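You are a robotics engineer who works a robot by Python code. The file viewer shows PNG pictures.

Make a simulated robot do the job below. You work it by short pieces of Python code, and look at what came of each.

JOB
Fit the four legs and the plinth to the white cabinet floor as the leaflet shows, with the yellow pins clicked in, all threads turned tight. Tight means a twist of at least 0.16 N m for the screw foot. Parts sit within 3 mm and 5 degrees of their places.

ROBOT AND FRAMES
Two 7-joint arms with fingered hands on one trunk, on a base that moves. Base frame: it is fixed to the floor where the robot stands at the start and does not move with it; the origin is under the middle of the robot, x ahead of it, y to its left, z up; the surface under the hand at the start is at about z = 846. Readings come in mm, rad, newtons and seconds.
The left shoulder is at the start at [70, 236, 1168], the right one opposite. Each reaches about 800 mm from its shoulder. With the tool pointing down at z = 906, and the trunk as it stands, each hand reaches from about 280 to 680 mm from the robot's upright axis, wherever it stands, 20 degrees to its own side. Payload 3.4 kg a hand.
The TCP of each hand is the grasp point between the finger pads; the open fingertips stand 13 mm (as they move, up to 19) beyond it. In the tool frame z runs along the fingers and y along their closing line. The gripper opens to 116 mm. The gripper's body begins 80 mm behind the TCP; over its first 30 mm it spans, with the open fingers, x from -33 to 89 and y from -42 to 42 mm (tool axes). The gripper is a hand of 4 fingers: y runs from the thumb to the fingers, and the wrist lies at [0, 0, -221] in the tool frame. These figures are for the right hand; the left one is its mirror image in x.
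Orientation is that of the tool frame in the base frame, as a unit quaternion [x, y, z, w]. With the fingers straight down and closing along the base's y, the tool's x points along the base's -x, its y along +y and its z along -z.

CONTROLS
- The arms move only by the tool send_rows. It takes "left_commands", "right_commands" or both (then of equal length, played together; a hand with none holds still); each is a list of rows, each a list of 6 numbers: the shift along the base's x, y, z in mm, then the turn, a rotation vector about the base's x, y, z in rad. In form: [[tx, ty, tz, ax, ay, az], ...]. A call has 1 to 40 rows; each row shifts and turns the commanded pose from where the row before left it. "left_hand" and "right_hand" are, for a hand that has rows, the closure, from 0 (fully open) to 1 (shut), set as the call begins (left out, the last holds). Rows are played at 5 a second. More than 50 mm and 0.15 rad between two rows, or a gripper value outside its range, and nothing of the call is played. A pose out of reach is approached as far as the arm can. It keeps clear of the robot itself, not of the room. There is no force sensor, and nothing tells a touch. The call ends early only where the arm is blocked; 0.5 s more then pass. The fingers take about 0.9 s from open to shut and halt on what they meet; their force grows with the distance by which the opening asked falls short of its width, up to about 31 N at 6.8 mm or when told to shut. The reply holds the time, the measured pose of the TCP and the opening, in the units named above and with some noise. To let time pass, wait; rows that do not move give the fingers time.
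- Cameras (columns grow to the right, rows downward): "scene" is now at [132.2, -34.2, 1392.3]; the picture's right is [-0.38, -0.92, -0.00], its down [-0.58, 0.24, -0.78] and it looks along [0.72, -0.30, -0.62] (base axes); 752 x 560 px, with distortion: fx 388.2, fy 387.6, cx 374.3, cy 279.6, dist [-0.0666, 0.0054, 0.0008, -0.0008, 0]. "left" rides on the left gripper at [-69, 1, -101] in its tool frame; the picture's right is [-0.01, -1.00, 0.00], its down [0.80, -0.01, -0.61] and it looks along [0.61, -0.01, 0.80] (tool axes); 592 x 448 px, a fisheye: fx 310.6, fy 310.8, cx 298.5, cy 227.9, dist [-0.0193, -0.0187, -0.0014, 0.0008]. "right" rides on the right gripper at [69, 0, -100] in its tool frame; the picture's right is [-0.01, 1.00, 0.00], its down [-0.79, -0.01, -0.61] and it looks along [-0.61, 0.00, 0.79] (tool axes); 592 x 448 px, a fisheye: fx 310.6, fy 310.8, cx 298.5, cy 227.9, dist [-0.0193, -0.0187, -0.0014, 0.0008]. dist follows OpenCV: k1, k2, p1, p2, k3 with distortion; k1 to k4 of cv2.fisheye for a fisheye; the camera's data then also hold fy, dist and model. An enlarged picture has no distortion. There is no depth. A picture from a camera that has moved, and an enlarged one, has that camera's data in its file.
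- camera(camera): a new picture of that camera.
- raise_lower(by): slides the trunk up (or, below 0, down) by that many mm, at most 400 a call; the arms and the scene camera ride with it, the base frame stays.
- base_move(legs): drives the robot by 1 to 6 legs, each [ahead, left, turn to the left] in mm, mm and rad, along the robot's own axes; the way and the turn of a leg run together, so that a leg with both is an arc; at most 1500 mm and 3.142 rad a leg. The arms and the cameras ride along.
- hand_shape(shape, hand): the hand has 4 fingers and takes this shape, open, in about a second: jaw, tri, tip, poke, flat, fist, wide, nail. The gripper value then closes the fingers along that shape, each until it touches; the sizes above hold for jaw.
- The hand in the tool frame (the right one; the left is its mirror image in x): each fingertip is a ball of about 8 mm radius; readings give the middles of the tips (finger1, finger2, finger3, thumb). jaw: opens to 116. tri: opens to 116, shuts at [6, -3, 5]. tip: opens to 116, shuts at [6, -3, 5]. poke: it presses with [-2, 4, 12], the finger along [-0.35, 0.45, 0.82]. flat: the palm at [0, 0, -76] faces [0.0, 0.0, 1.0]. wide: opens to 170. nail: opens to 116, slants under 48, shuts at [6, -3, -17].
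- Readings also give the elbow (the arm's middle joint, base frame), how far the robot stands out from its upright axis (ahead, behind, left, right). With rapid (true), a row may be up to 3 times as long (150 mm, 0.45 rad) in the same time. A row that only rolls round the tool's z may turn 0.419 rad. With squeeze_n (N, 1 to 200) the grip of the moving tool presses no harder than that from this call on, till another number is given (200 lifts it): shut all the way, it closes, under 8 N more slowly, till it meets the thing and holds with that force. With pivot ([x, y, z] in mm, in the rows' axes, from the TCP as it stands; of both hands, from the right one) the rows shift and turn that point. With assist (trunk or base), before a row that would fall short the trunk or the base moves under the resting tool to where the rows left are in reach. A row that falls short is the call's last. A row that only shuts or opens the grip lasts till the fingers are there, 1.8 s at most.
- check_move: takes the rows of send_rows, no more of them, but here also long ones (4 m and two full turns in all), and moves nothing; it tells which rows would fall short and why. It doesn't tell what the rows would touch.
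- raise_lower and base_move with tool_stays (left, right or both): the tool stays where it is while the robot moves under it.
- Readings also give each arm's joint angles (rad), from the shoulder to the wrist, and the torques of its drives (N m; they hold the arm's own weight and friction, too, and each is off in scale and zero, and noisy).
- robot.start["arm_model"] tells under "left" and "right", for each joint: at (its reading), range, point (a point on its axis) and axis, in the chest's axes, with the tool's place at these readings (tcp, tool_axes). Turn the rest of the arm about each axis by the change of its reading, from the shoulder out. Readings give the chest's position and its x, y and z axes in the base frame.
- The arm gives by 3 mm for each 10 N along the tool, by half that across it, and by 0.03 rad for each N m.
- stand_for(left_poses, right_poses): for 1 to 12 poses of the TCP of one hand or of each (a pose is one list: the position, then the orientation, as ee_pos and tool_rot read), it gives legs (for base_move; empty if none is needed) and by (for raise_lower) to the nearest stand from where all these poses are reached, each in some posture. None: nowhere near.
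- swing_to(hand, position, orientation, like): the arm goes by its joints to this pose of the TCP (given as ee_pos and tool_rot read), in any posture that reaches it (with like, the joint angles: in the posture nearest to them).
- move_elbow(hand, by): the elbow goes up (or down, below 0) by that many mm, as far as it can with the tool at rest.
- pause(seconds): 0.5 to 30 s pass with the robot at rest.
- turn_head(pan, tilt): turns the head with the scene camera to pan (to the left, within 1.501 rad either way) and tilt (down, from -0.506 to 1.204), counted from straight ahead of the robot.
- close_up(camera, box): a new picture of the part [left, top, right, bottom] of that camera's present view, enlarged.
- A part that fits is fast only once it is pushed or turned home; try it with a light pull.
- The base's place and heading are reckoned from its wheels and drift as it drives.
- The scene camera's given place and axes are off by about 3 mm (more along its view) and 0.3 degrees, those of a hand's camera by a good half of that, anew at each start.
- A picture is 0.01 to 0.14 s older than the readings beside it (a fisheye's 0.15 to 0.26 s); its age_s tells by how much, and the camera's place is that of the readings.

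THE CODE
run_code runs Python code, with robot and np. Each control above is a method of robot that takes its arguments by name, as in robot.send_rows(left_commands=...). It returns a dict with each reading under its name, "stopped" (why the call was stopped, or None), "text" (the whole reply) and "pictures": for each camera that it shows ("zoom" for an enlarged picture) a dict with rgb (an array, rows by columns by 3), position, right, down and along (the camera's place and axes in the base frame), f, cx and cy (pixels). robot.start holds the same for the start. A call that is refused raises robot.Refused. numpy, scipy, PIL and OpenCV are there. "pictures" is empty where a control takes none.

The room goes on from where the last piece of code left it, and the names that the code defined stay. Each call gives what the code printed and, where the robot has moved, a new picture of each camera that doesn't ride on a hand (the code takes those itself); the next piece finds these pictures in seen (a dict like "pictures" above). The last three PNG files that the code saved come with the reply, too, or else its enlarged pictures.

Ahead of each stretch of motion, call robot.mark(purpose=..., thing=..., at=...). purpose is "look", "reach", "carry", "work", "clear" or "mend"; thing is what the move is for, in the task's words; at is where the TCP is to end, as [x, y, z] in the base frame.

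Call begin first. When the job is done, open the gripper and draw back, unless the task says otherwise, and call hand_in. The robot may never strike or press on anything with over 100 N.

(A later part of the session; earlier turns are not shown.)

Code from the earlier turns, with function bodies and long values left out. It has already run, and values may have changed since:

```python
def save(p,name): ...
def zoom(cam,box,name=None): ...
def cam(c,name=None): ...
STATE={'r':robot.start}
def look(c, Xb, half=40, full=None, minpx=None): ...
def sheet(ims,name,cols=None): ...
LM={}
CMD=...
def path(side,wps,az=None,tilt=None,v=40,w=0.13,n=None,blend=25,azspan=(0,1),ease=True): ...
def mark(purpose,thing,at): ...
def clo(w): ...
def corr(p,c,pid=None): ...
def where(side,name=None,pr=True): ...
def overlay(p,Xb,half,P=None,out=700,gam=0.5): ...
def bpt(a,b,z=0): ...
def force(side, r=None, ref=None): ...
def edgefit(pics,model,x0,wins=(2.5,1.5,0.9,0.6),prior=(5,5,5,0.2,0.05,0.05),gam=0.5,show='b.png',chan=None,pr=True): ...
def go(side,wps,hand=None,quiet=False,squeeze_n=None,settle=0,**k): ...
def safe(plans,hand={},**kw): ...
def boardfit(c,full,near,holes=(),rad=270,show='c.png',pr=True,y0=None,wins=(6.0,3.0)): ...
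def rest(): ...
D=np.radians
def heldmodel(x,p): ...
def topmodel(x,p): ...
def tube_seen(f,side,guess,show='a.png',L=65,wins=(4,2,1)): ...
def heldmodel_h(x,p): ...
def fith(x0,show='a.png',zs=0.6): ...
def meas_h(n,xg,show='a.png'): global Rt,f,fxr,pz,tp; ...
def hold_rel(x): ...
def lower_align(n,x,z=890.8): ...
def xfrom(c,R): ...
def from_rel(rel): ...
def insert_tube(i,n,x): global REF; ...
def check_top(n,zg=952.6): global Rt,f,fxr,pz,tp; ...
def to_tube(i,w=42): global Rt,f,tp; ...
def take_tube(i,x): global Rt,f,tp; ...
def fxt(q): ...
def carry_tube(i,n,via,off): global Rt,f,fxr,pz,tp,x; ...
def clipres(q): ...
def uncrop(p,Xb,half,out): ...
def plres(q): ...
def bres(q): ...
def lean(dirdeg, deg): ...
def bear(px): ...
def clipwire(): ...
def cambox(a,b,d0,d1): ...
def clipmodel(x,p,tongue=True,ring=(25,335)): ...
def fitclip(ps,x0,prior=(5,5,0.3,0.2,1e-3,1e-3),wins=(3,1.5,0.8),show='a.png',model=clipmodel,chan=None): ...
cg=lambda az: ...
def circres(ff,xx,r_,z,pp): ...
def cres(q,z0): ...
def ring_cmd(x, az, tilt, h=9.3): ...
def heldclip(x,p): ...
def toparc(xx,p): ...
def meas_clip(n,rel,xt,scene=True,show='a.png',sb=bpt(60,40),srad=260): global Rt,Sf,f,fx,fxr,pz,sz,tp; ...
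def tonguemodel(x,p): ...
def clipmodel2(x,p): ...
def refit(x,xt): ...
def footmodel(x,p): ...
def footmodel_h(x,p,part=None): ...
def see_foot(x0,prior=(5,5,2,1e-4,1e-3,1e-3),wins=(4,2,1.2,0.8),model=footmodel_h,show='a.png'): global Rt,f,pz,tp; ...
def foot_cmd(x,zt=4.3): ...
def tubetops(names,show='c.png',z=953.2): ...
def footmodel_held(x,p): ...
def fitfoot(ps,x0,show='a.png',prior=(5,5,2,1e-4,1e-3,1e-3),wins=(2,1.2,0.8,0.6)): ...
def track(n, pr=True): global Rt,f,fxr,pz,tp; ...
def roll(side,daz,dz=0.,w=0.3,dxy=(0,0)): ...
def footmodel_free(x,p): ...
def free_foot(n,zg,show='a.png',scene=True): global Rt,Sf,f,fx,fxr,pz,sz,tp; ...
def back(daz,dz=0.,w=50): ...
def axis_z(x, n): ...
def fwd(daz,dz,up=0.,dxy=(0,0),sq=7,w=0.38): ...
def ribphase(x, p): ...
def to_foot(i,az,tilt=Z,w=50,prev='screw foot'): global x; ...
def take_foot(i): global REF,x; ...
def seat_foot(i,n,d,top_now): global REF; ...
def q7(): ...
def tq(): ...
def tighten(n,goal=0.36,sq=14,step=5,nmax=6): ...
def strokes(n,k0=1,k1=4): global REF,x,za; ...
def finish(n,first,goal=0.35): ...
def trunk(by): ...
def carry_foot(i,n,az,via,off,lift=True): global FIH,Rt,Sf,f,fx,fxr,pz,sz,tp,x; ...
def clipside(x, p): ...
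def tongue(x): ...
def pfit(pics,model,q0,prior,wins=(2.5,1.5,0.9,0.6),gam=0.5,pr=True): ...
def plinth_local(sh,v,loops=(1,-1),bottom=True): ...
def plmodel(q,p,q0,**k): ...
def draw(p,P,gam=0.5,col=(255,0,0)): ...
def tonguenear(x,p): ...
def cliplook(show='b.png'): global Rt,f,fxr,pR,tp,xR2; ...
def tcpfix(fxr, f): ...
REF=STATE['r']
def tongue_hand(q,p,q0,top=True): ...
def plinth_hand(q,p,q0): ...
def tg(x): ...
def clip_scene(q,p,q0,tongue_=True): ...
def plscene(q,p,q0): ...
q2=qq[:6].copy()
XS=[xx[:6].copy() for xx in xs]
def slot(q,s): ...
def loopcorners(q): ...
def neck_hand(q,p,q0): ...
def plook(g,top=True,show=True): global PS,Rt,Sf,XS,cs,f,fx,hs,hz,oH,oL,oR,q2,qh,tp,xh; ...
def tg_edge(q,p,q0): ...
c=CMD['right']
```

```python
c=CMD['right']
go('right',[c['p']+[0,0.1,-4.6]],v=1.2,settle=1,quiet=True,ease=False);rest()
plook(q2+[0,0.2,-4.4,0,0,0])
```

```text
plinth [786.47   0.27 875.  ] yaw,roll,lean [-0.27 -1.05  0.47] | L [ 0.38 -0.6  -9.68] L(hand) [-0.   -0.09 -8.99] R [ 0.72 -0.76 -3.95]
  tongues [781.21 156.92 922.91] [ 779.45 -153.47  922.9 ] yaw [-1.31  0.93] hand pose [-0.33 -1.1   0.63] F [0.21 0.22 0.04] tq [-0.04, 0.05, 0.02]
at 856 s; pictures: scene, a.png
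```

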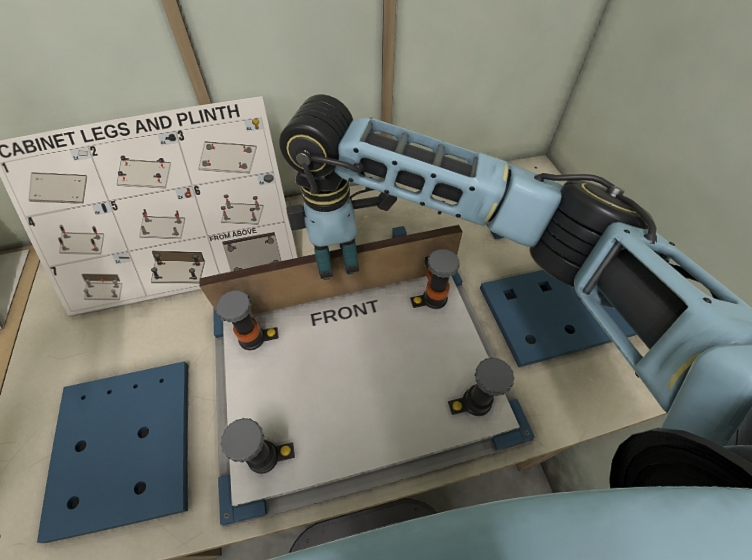

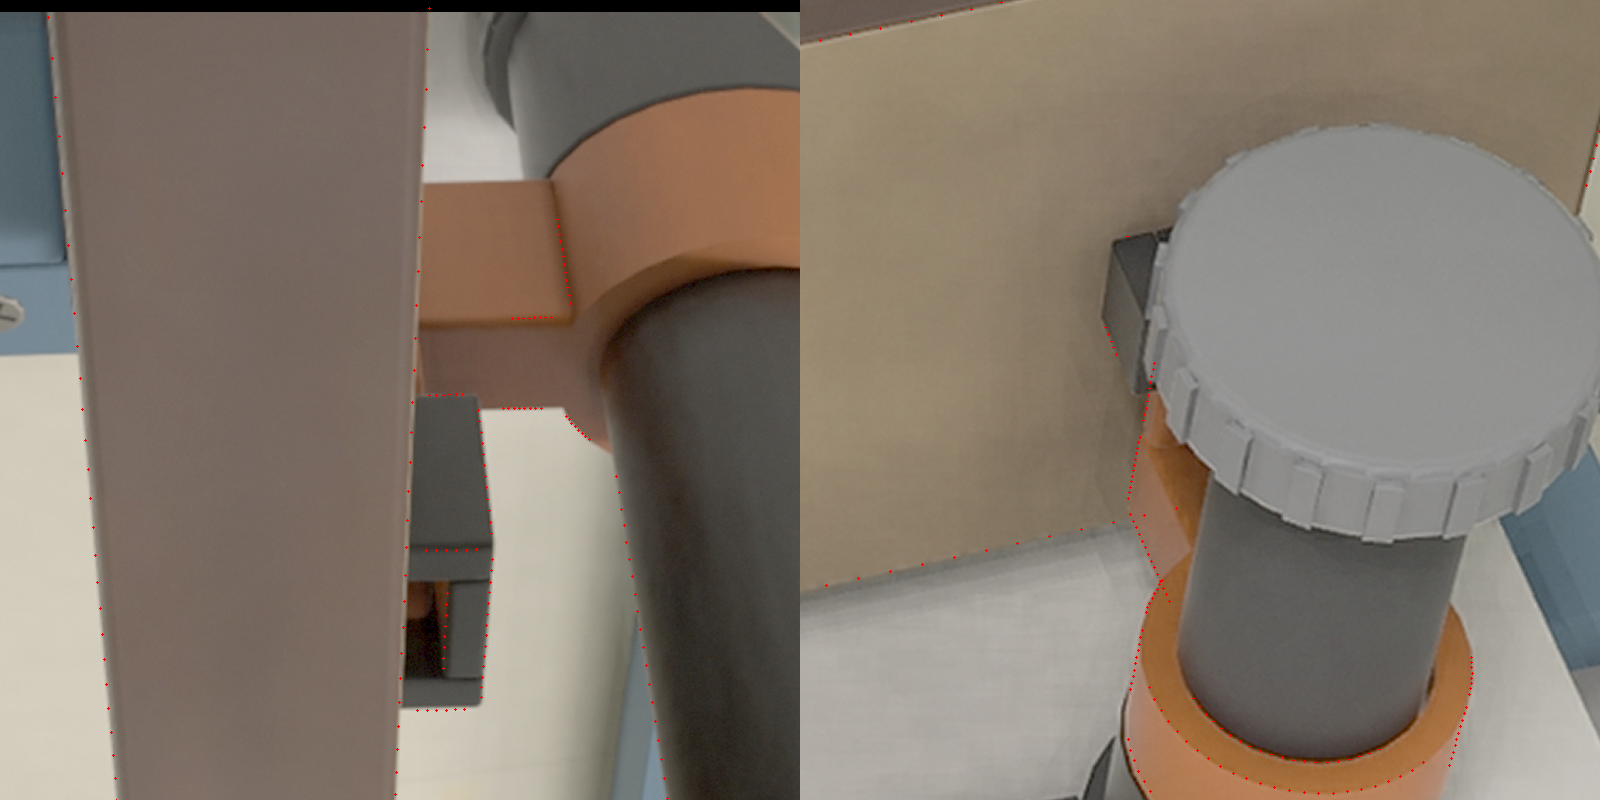

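```python
c=CMD['right']
go('right',[c['p']+[-0.6,0.3,-10.0]],tilt=c['tilt']+[D(1.05),D(-0.3),0],v=1.8,settle=1,quiet=True,ease=False);rest()
plook(q2+[-0.3,1.5,-10,0,D(1.05),D(-0.3)],top=False)
```

```text
plinth [785.12   3.06 864.98] yaw,roll,lean [-0.49 -0.34  0.48] | L [  0.08   1.08 -17.76] L(hand) [ -0.39   1.6  -16.97] R [ -0.74   0.88 -15.89]
  tongues [780.76 157.57 922.91] [ 778.96 -152.82  922.9 ] yaw [-0.3   1.11] hand pose [-0.4  -0.33  0.34] F [0.74 0.05 0.72] tq [0.07, 0.08, -0.01]
at 858 s; pictures: scene, a.png
```

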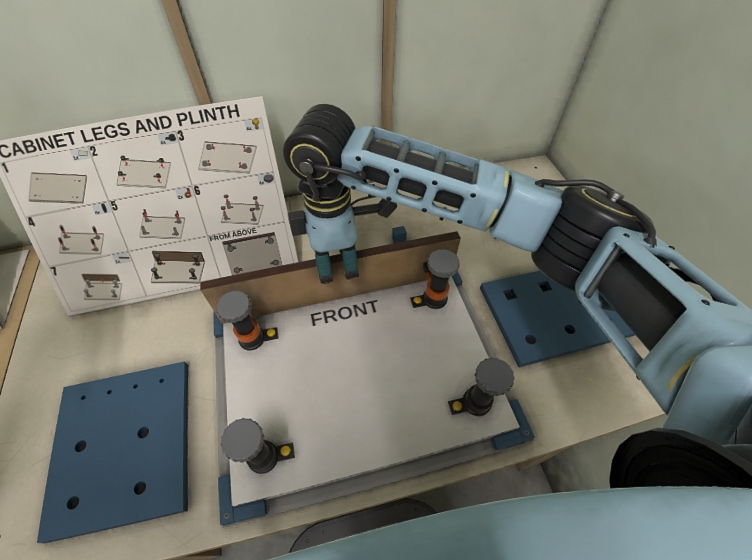

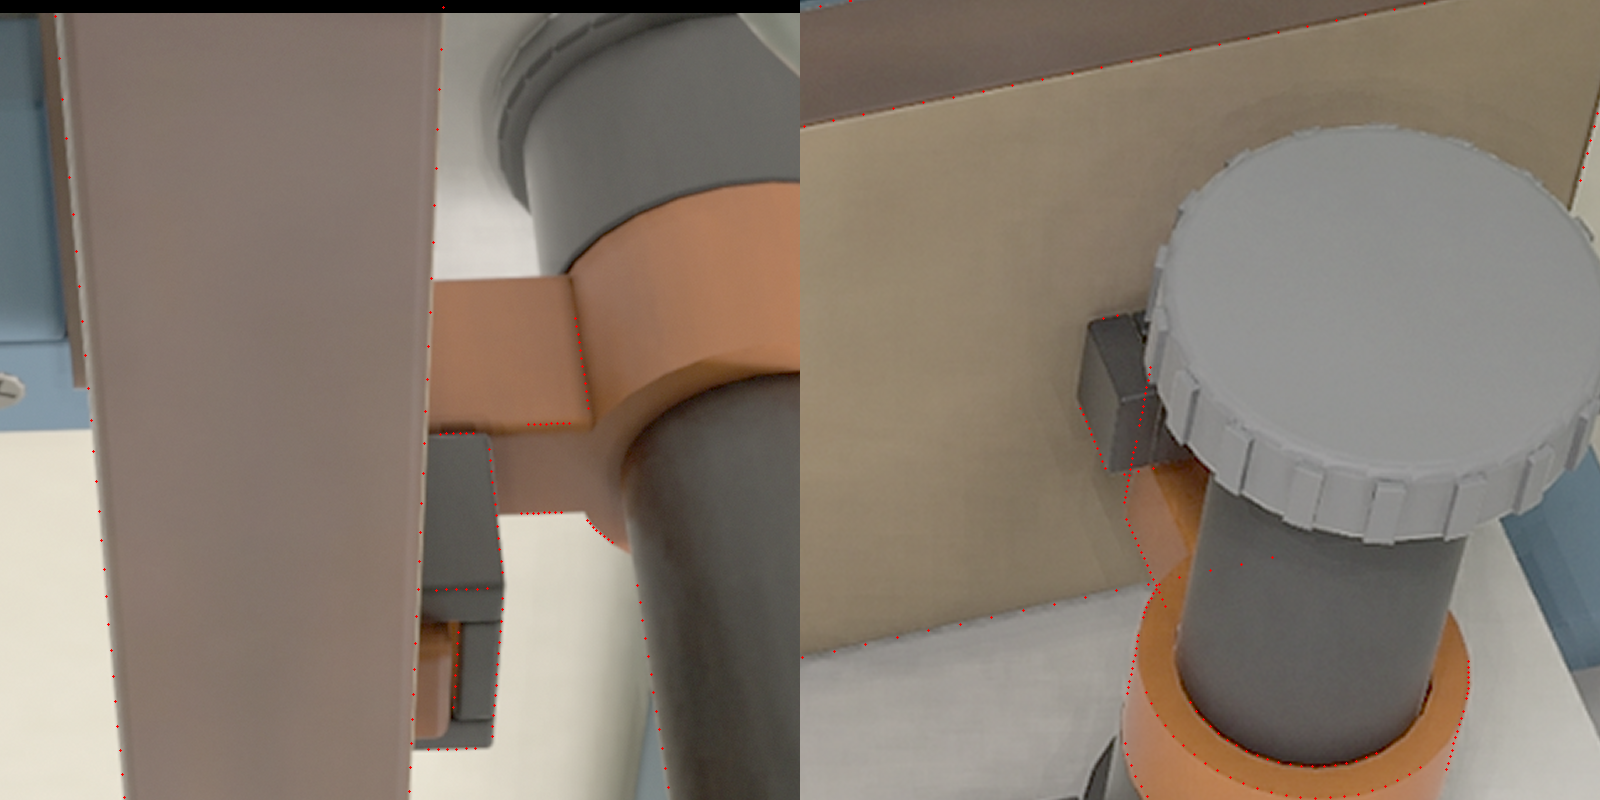

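```python
c=CMD['right'];ZN=c['p'][2]-1.1
go('right',[c['p']+[0.45,-1.0,-0.6],c['p']+[0.45,-1.0,-7.5]],tilt=c['tilt']+[D(0.2),D(-0.2),0],v=1.3,blend=0.4,settle=2,quiet=True,ease=False,azspan=(0,0.3));rest()
plook(q2+[0.4,-1,-1.1,0,D(0.3),0],top=False)
```

```text
plinth [785.95   2.17 863.23] yaw,roll,lean [-0.3  -0.08  0.17] | L [  0.22  -0.01 -18.83] L(hand) [ -0.1    0.43 -18.14] R [  0.22  -0.26 -18.4 ]
  tongues [780.73 157.56 922.91] [ 779.11 -152.78  922.9 ] yaw [-0.27  1.02] hand pose [-0.44 -0.15  0.08] F [-1.25  1.32 15.62] tq [-0.52, 0.13, -0.01]
at 860 s; pictures: scene, a.png
```

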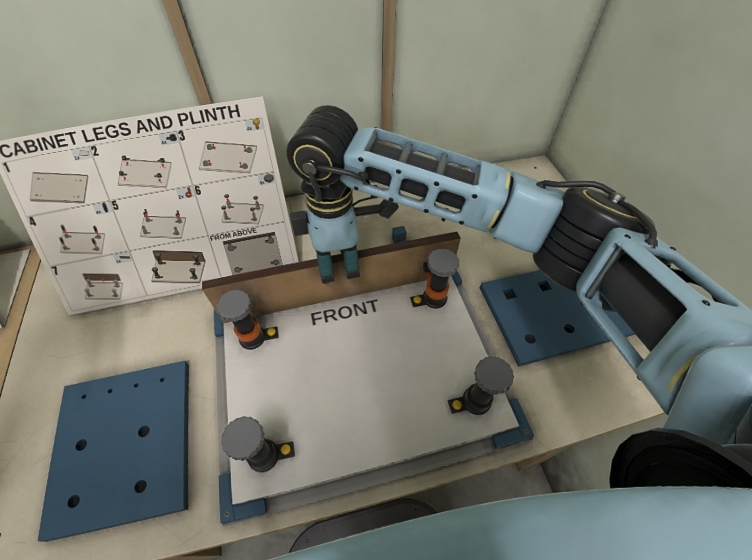

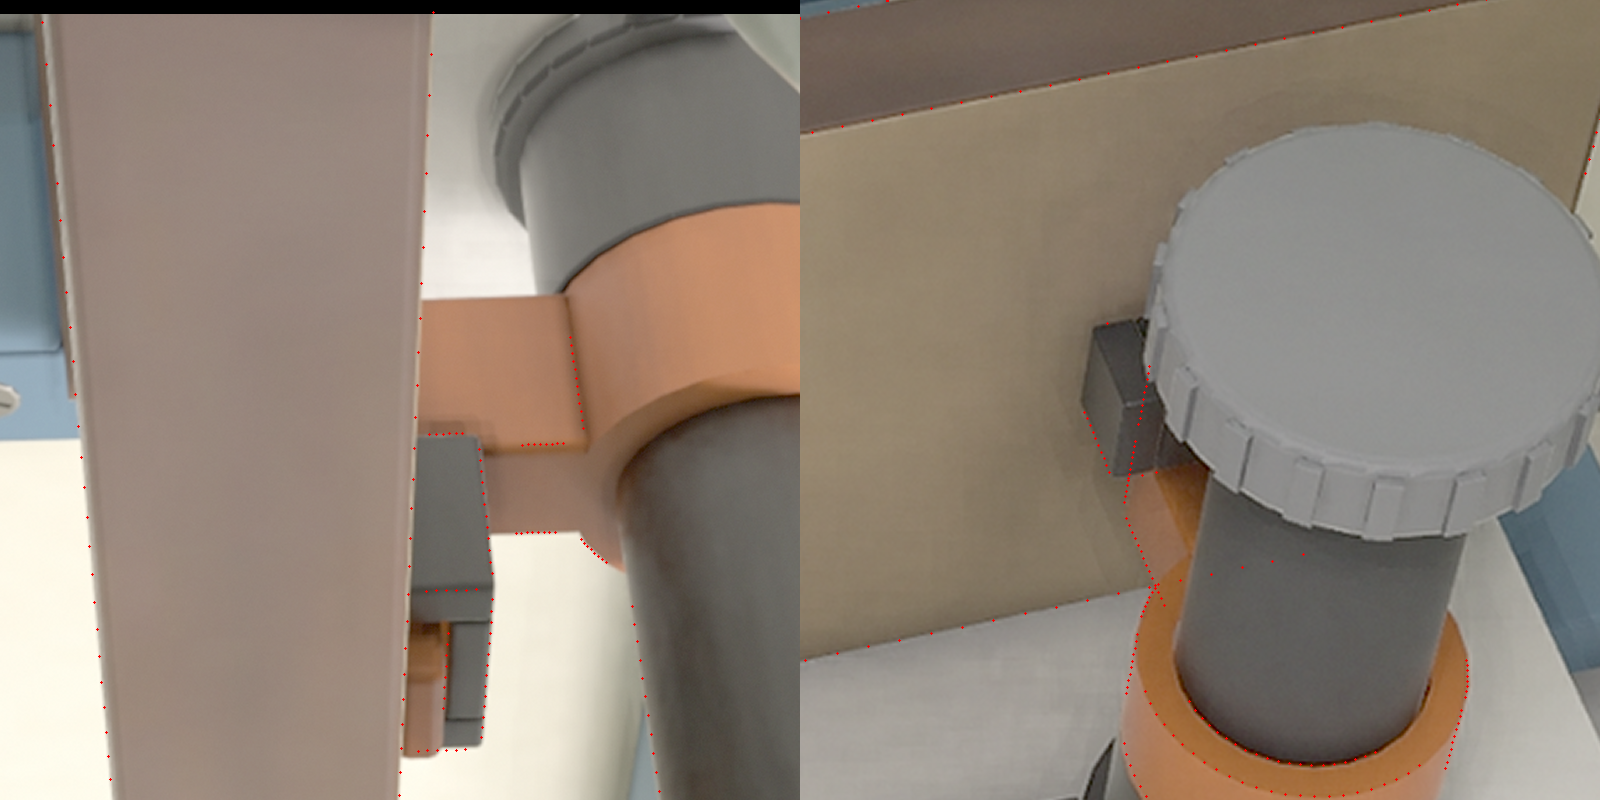

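```python
c=CMD['right'];PH_=c['p'].copy()
go('right',[[c['p'][0],c['p'][1],ZN+1.8]],v=2.5,settle=1,quiet=True,ease=False);rest()
plook(q2+[0,0,1,0,0,0],top=False)
```

```text
plinth [786.07   0.82 865.33] yaw,roll,lean [-0.21  0.04  0.66] | L [  0.25  -2.15 -16.35] L(hand) [  0.02  -1.51 -15.1 ] R [ -0.01  -0.39 -16.57]
  tongues [780.92 158.26 922.91] [ 780.07 -154.1   922.9 ] yaw [ 1.2  -0.52] hand pose [-0.26  0.2   0.55] F [ 0.11 -0.11  0.14] tq [-0.05, -0.01, 0.01]
at 862 s; pictures: scene, a.png
```

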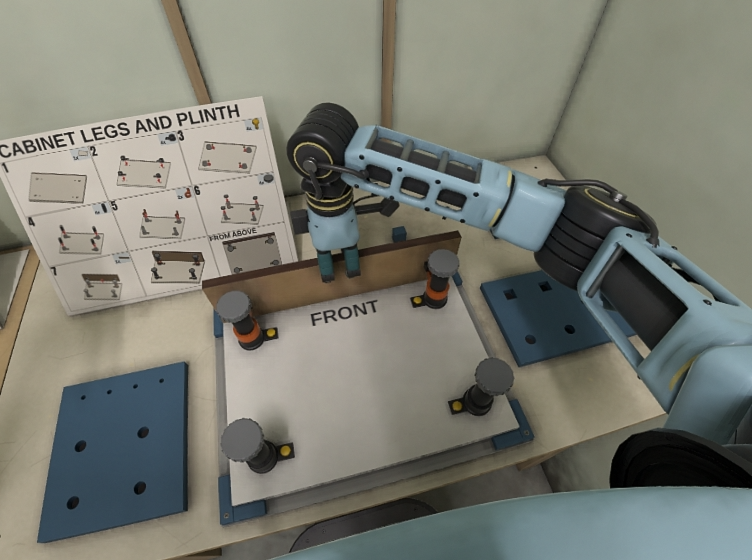

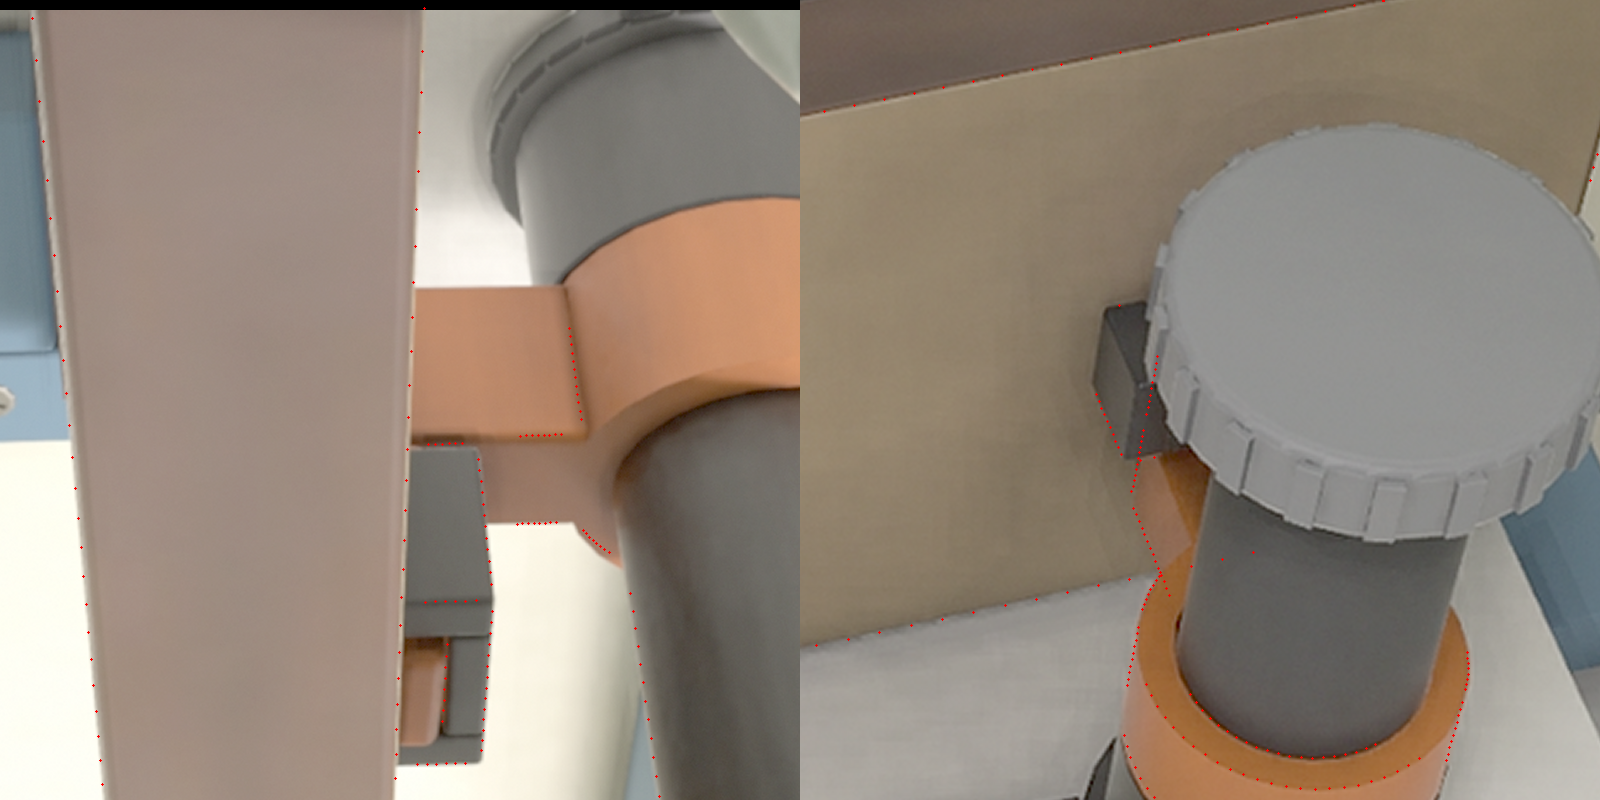

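```python
c=CMD['right']
go('right',[c['p']+[-0.1,0.7,-1.2],[c['p'][0]-0.1,c['p'][1]+0.7,ZN-10.5]],v=2.2,blend=0.5,settle=2,quiet=True,ease=False);rest()
plook(q2+[0,1,-2,0,0,D(-0.4)],top=False)
```

```text
plinth [785.68   2.18 863.32] yaw,roll,lean [-0.2  -0.05  0.14] | L [ -0.13  -1.34 -18.67] L(hand) [ -0.29  -0.78 -17.47] R [ -0.21   0.72 -18.38]
  tongues [780.53 158.87 922.91] [ 779.51 -153.78  922.9 ] yaw [ 2.12 -0.02] hand pose [-0.27 -0.12  0.15] F [-1.81 -2.39 24.62] tq [-0.27, -0.62, 0.03]
at 864 s; pictures: scene, a.png
```

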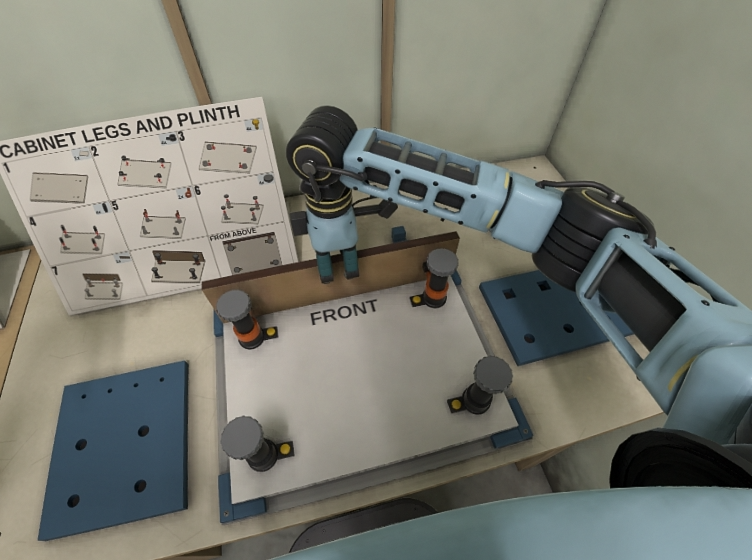

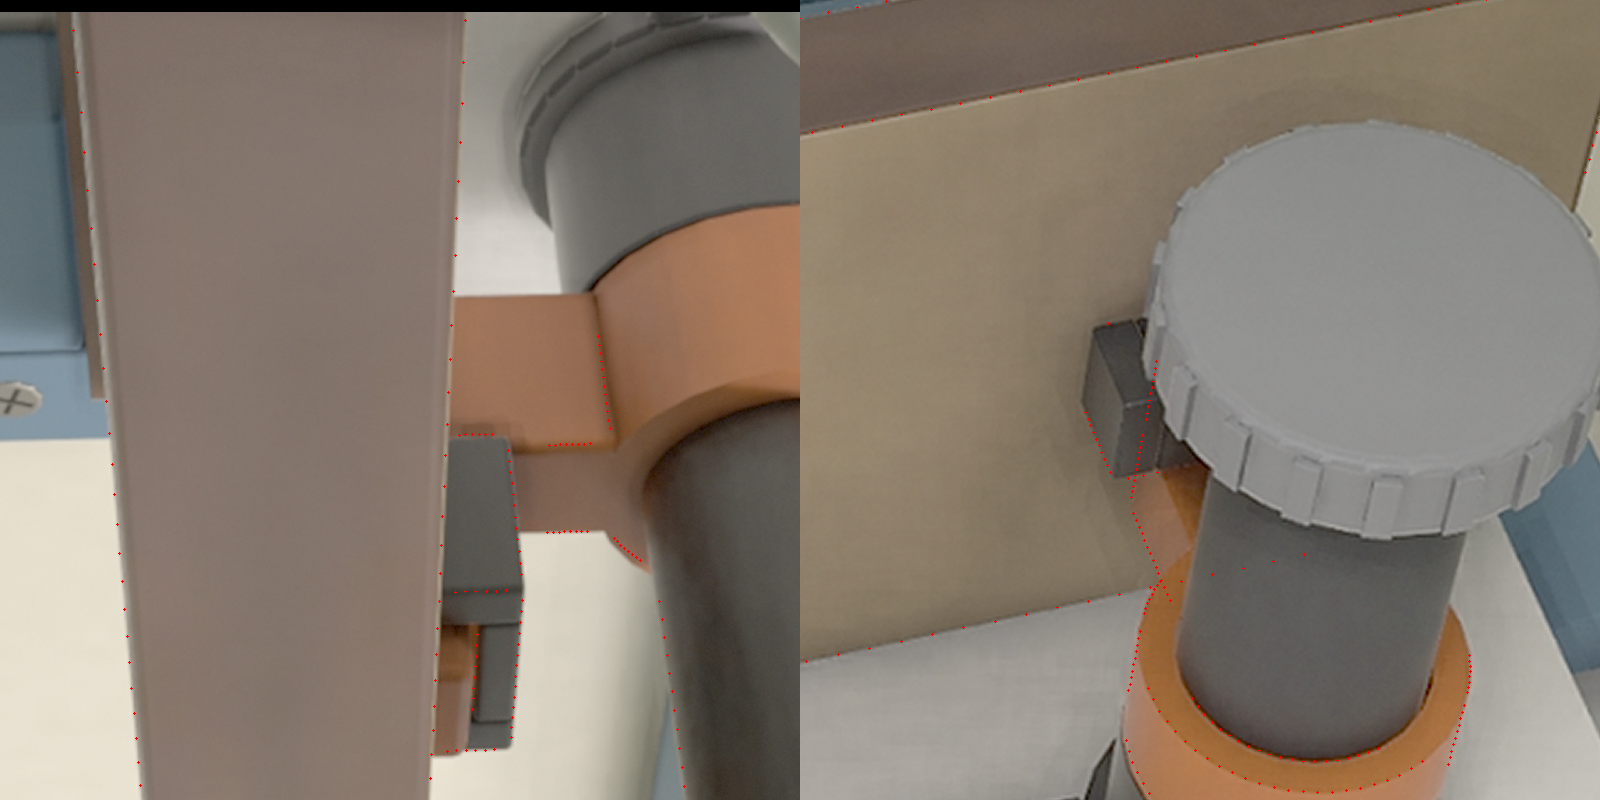

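```python
mark('clear','plinth',[795,3,1040])
c=CMD['right']
go('right',[c['p']+[0,0,7.5]],v=3,settle=1,quiet=True,ease=False);print(force('right',None,REF))
c=CMD['right']
rows,end=path('right',[c['p']+[0,0,100]],v=25,tilt=[0,0,0],azspan=(0.5,1))
safe({'right':([[0.]*6]*3+rows,end)},{'right':clo(80)});rest()
f,tp,Rt=where('right','a.png')
```

```text
[-0.81 -0.59  6.87]
right t 868.6 cmd [ 796.55    3.05 1039.7 ] az268.5 err [-1.41 -0.77 -2.6 ] rot(mrad) [0.09 4.47 3.57] w 79.4 
   q [ 1.44  0.36 -1.29  1.5  -1.71  1.8   1.14] tq [13.58 -0.21  6.07  0.36 -0.02  0.07 -0.04] elbow [ 634.58 -250.87 1195.5 ]
right camTCP [ 794.46    4.99 1037.84] err [-2.09  1.94 -1.86] rot [-0.08  1.07  4.29]
at 869 s; pictures: scene, a.png
```

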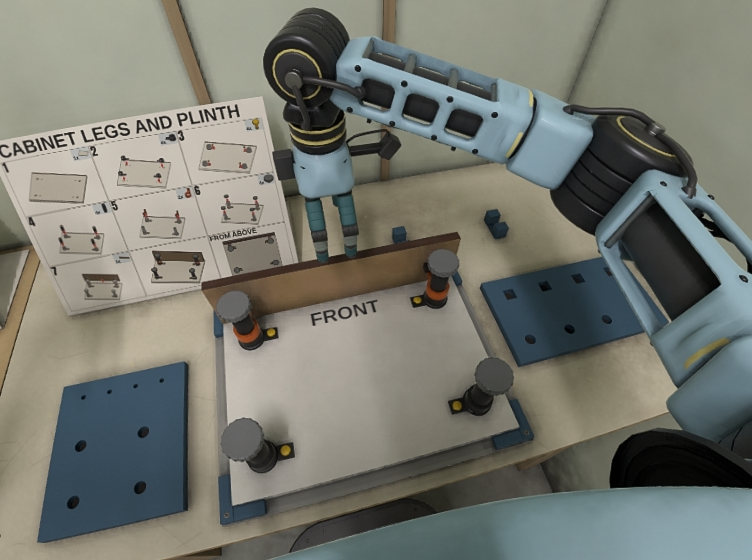

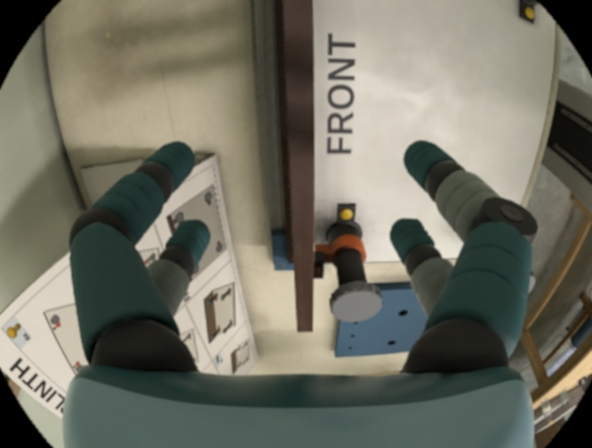

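```python
Sf=cam('scene');fx=boardfit('scene',Sf,bpt(-60,0),(),rad=400,show=None)
PS=[fx(look('scene',[786,y,910],62,Sf)) for y in(160,55,-55,-160)]
q2=pfit(PS,plscene,q2,[3,3,3,0.02,0.02,0.02],wins=(2,1.2,0.8,0.6));print('plinth',q2[:3],np.degrees(q2[3:]))
cs=[fx(look('scene',[757,y,900],32,Sf,minpx=30)) for y in(155,-151)]
XS=[pfit([p],lambda q,p,q0:clip_scene(np.r_[q,18.43],p,q0,False),x0,[1,1,0.5,0.03,1e-4,1e-4],wins=(1.5,1,0.7,0.5)) for p,x0 in zip(cs,XS)]
for xx in XS: print('clip',xx[:3],np.degrees(xx[3]))
ims=[]
for n_ in('farL','farR','nearL','nearR'):
    c_=np.r_[LM[n_][:2],969.];p=fx(look('scene',c_+[0,0,-50],62,Sf))
    xx=edgefit([p],footmodel_free,np.r_[c_,0,0,0],prior=(0.3,0.3,5,1e-4,1e-3,1e-3),wins=(3,1.5,1.0),show=None,pr=False);print(n_,'foot top',xx[:3])
    ims.append(overlay(p,c_+[0,0,-50],68,None,out=600,gam=0.6))
sheet(ims,'a.png',2)
hz=corr(look('right',[770,157,915],50,f),'right');sheet([overlay(hz,[770,157,915],50,None,out=800,gam=0.55),draw(zoom('scene',[190,220,540,530]),np.zeros((0,3)),0.8)],'b.png')
```

```text
scene board seen off by [ 0.13 -0.56 -0.2 ] mrad [-1.32  0.42 -0.09] n(u,v) 126 172 of 299 med mm 0.01 
med [(0.03, 152), (0.02, 118), (0.04, 142), (0.04, 155)]
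plinth [785.65   2.2  863.14] [-0.25 -0.1   0.16]
med [(0.05, 118)]
med [(0.05, 126)]
clip [747.27 157.62 887.97] 2.5248704346006923
clip [ 746.24 -153.7   887.88] 0.17947819299304038
farL foot top [747.48 157.23 969.08]
farR foot top [ 746.04 -153.32  969.05]
nearL foot top [562.62 157.75 968.82]
nearR foot top [ 560.73 -152.47  969.2 ]
at 869 s; pictures: a.png, b.png
```

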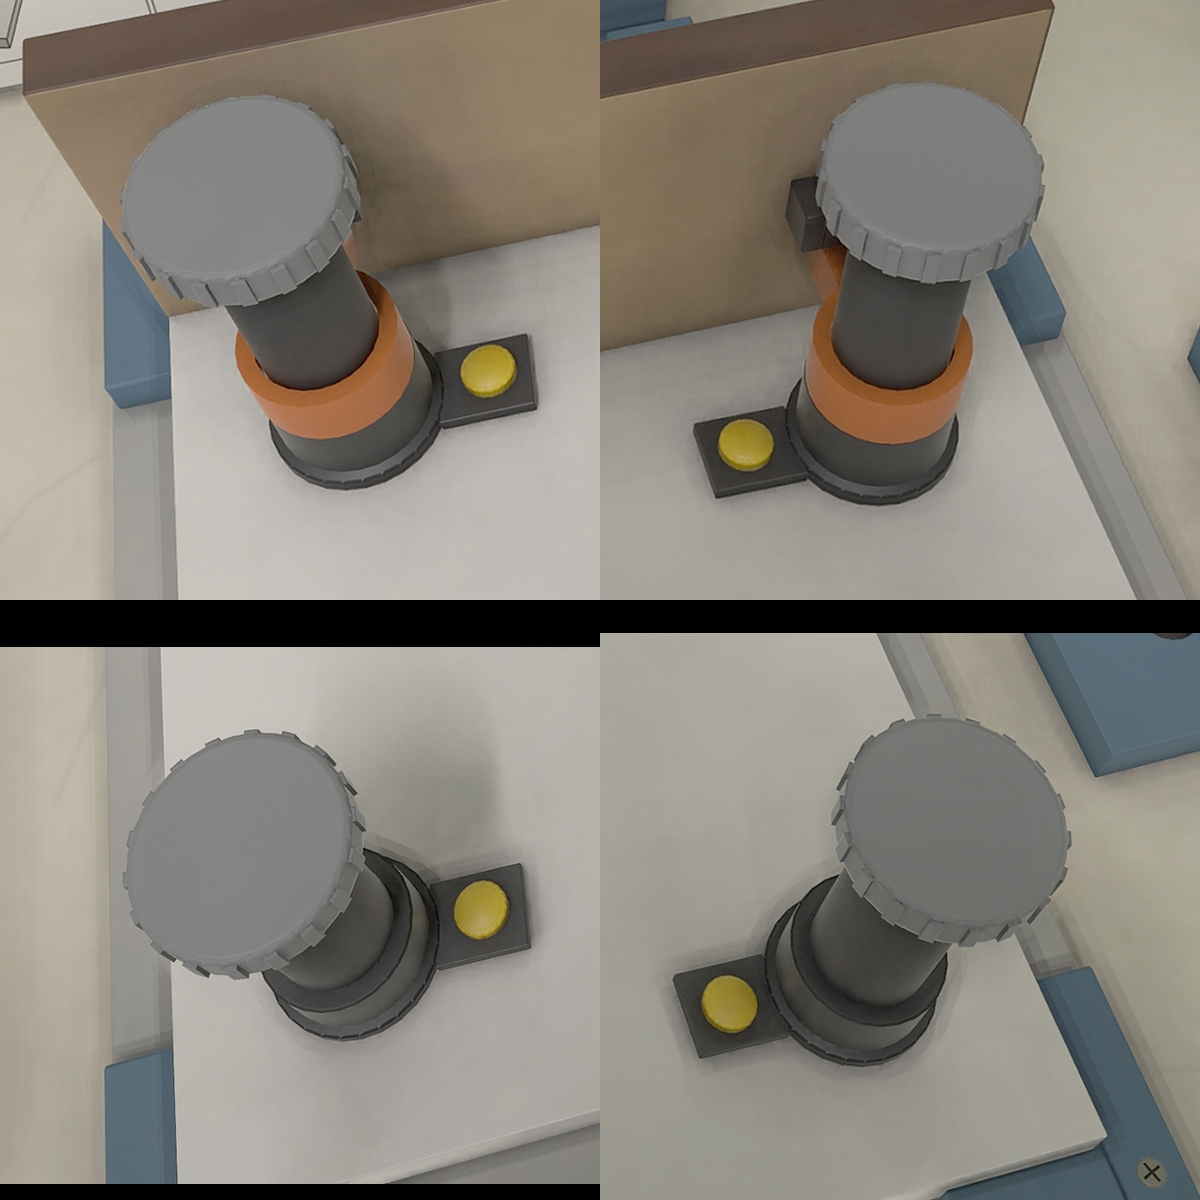

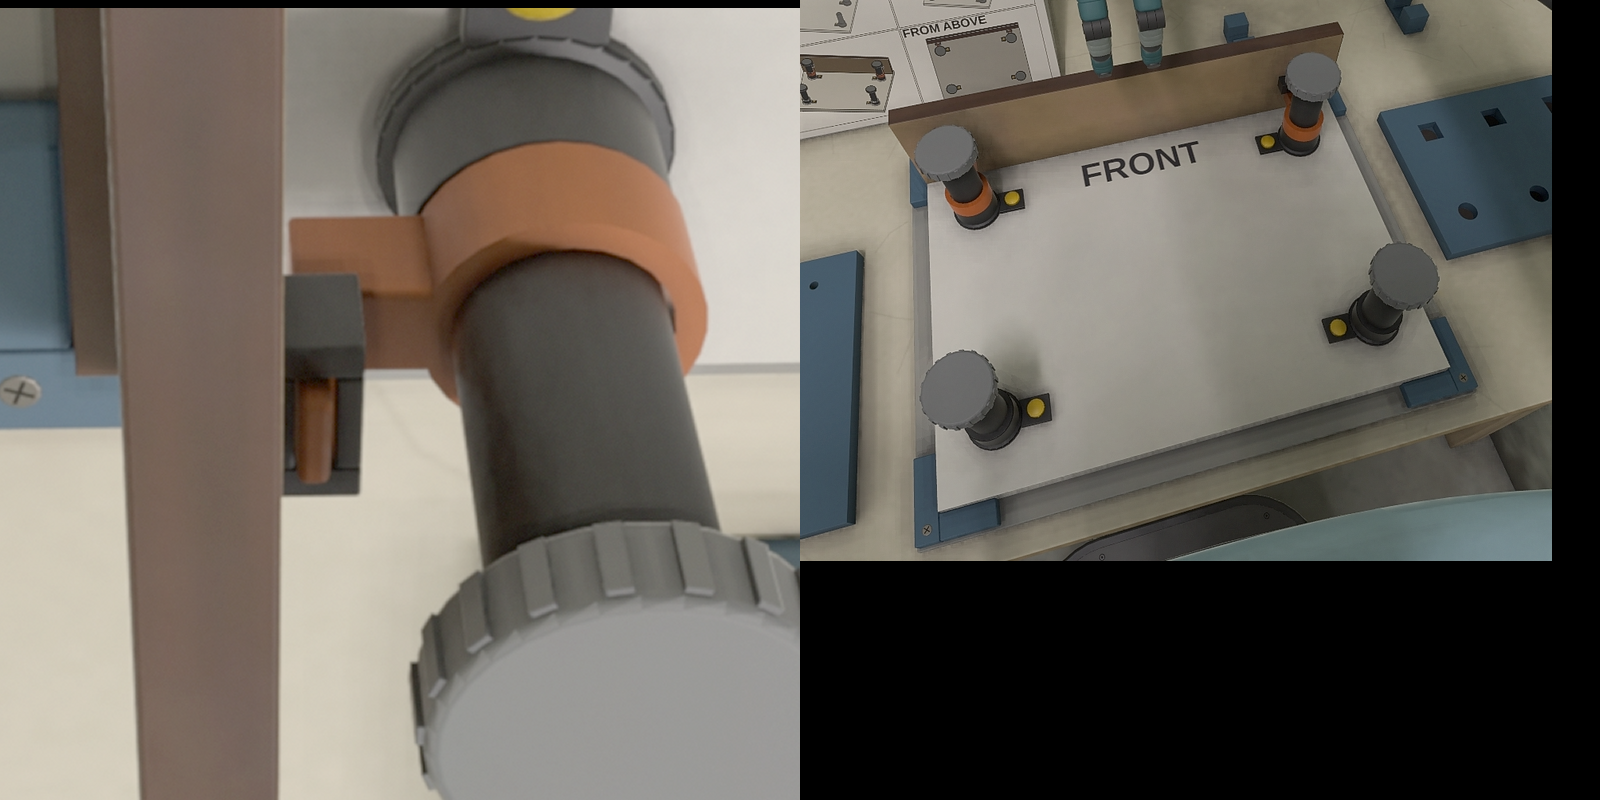

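```python
mark('clear','plinth',[750,-120,1130])
pr_=path('right',[[785,-25,1090],[750,-120,1130]],v=30)
safe({'right':pr_,'left':([[0.]*6],CMD['left'])},{'right':0.0,'left':0.0});rest()
Sf=cam('scene');fx=boardfit('scene',Sf,bpt(-60,0),(),rad=400,show=None)
PS=[fx(look('scene',[786,y,910],62,Sf)) for y in(160,55,-55,-160)]
q3=pfit(PS,plscene,q2,[3,3,3,0.02,0.02,0.02],wins=(2,1.2,0.8,0.6));print('plinth',q3[:3],np.degrees(q3[3:]))
print(STATE['r']['left_grip_width'],STATE['r']['right_grip_width']);save(Sf,'a.png')
```

```text
right t 871.3 cmd [ 750. -120. 1130.] az268.5 err [-1.74 -2.77 -2.3 ] rot(mrad) [0.09 4.47 3.57] w 115.2 
   q [ 1.78  0.81 -1.41  1.82 -1.35  1.83  1.07] tq [11.22 -0.59  5.67 -1.53 -0.08  0.09  0.04] elbow [ 574.26 -361.97 1266.  ]
left t 871.3 cmd [ 707.49  429.39 1050.2 ] az-59.6 err [ 0.3   1.96 -0.4 ] rot(mrad) [-0. -0.  0.] w 115.4 
   q [ 2.24  1.44 -2.11  1.98 -1.45  1.65 -2.09] tq [ 6.89 -5.55  6.58 -0.19 -0.02  0.08  0.03] elbow [ 428.81  553.04 1245.9 ]
scene board seen off by [ 0.09 -0.59 -0.27] mrad [-1.49  0.46 -0.44] n(u,v) 122 176 of 298 med mm 0.01 
med [(0.03, 150), (0.02, 117), (0.03, 142), (0.03, 155)]
plinth [785.68   2.21 863.15] [-0.26 -0.12  0.18]
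115.4 115.2
at 872 s; pictures: scene, a.png
```

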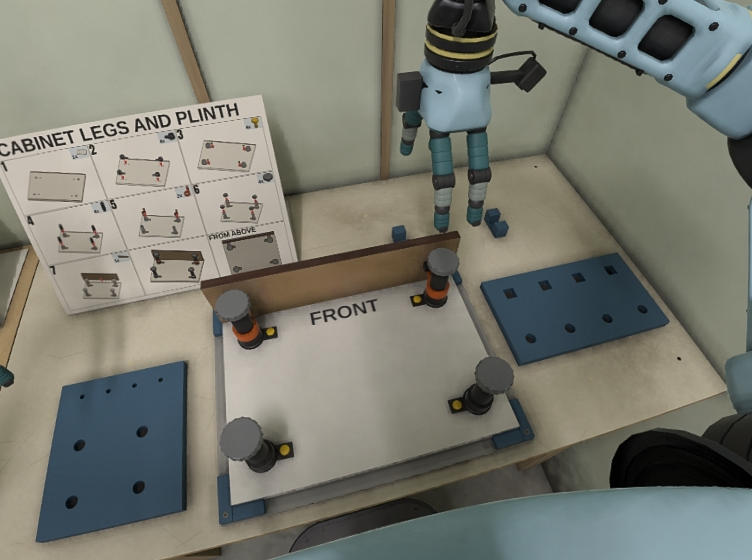

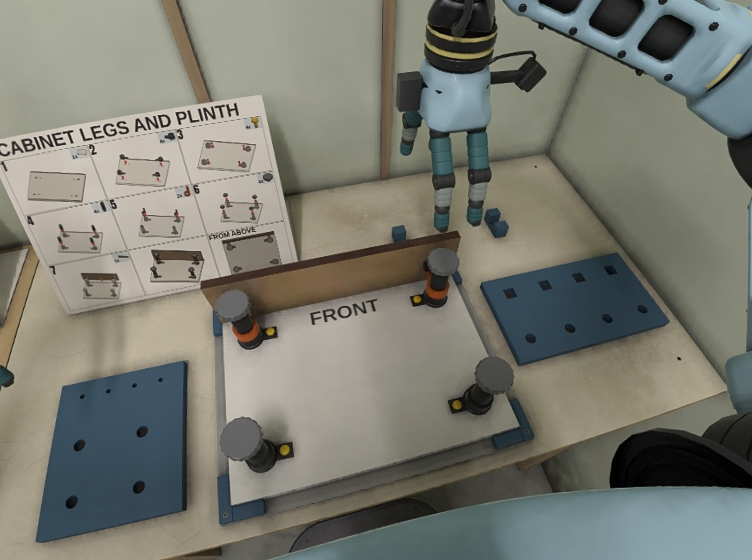

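Request:
hand_in()

```text
Handed in.
```

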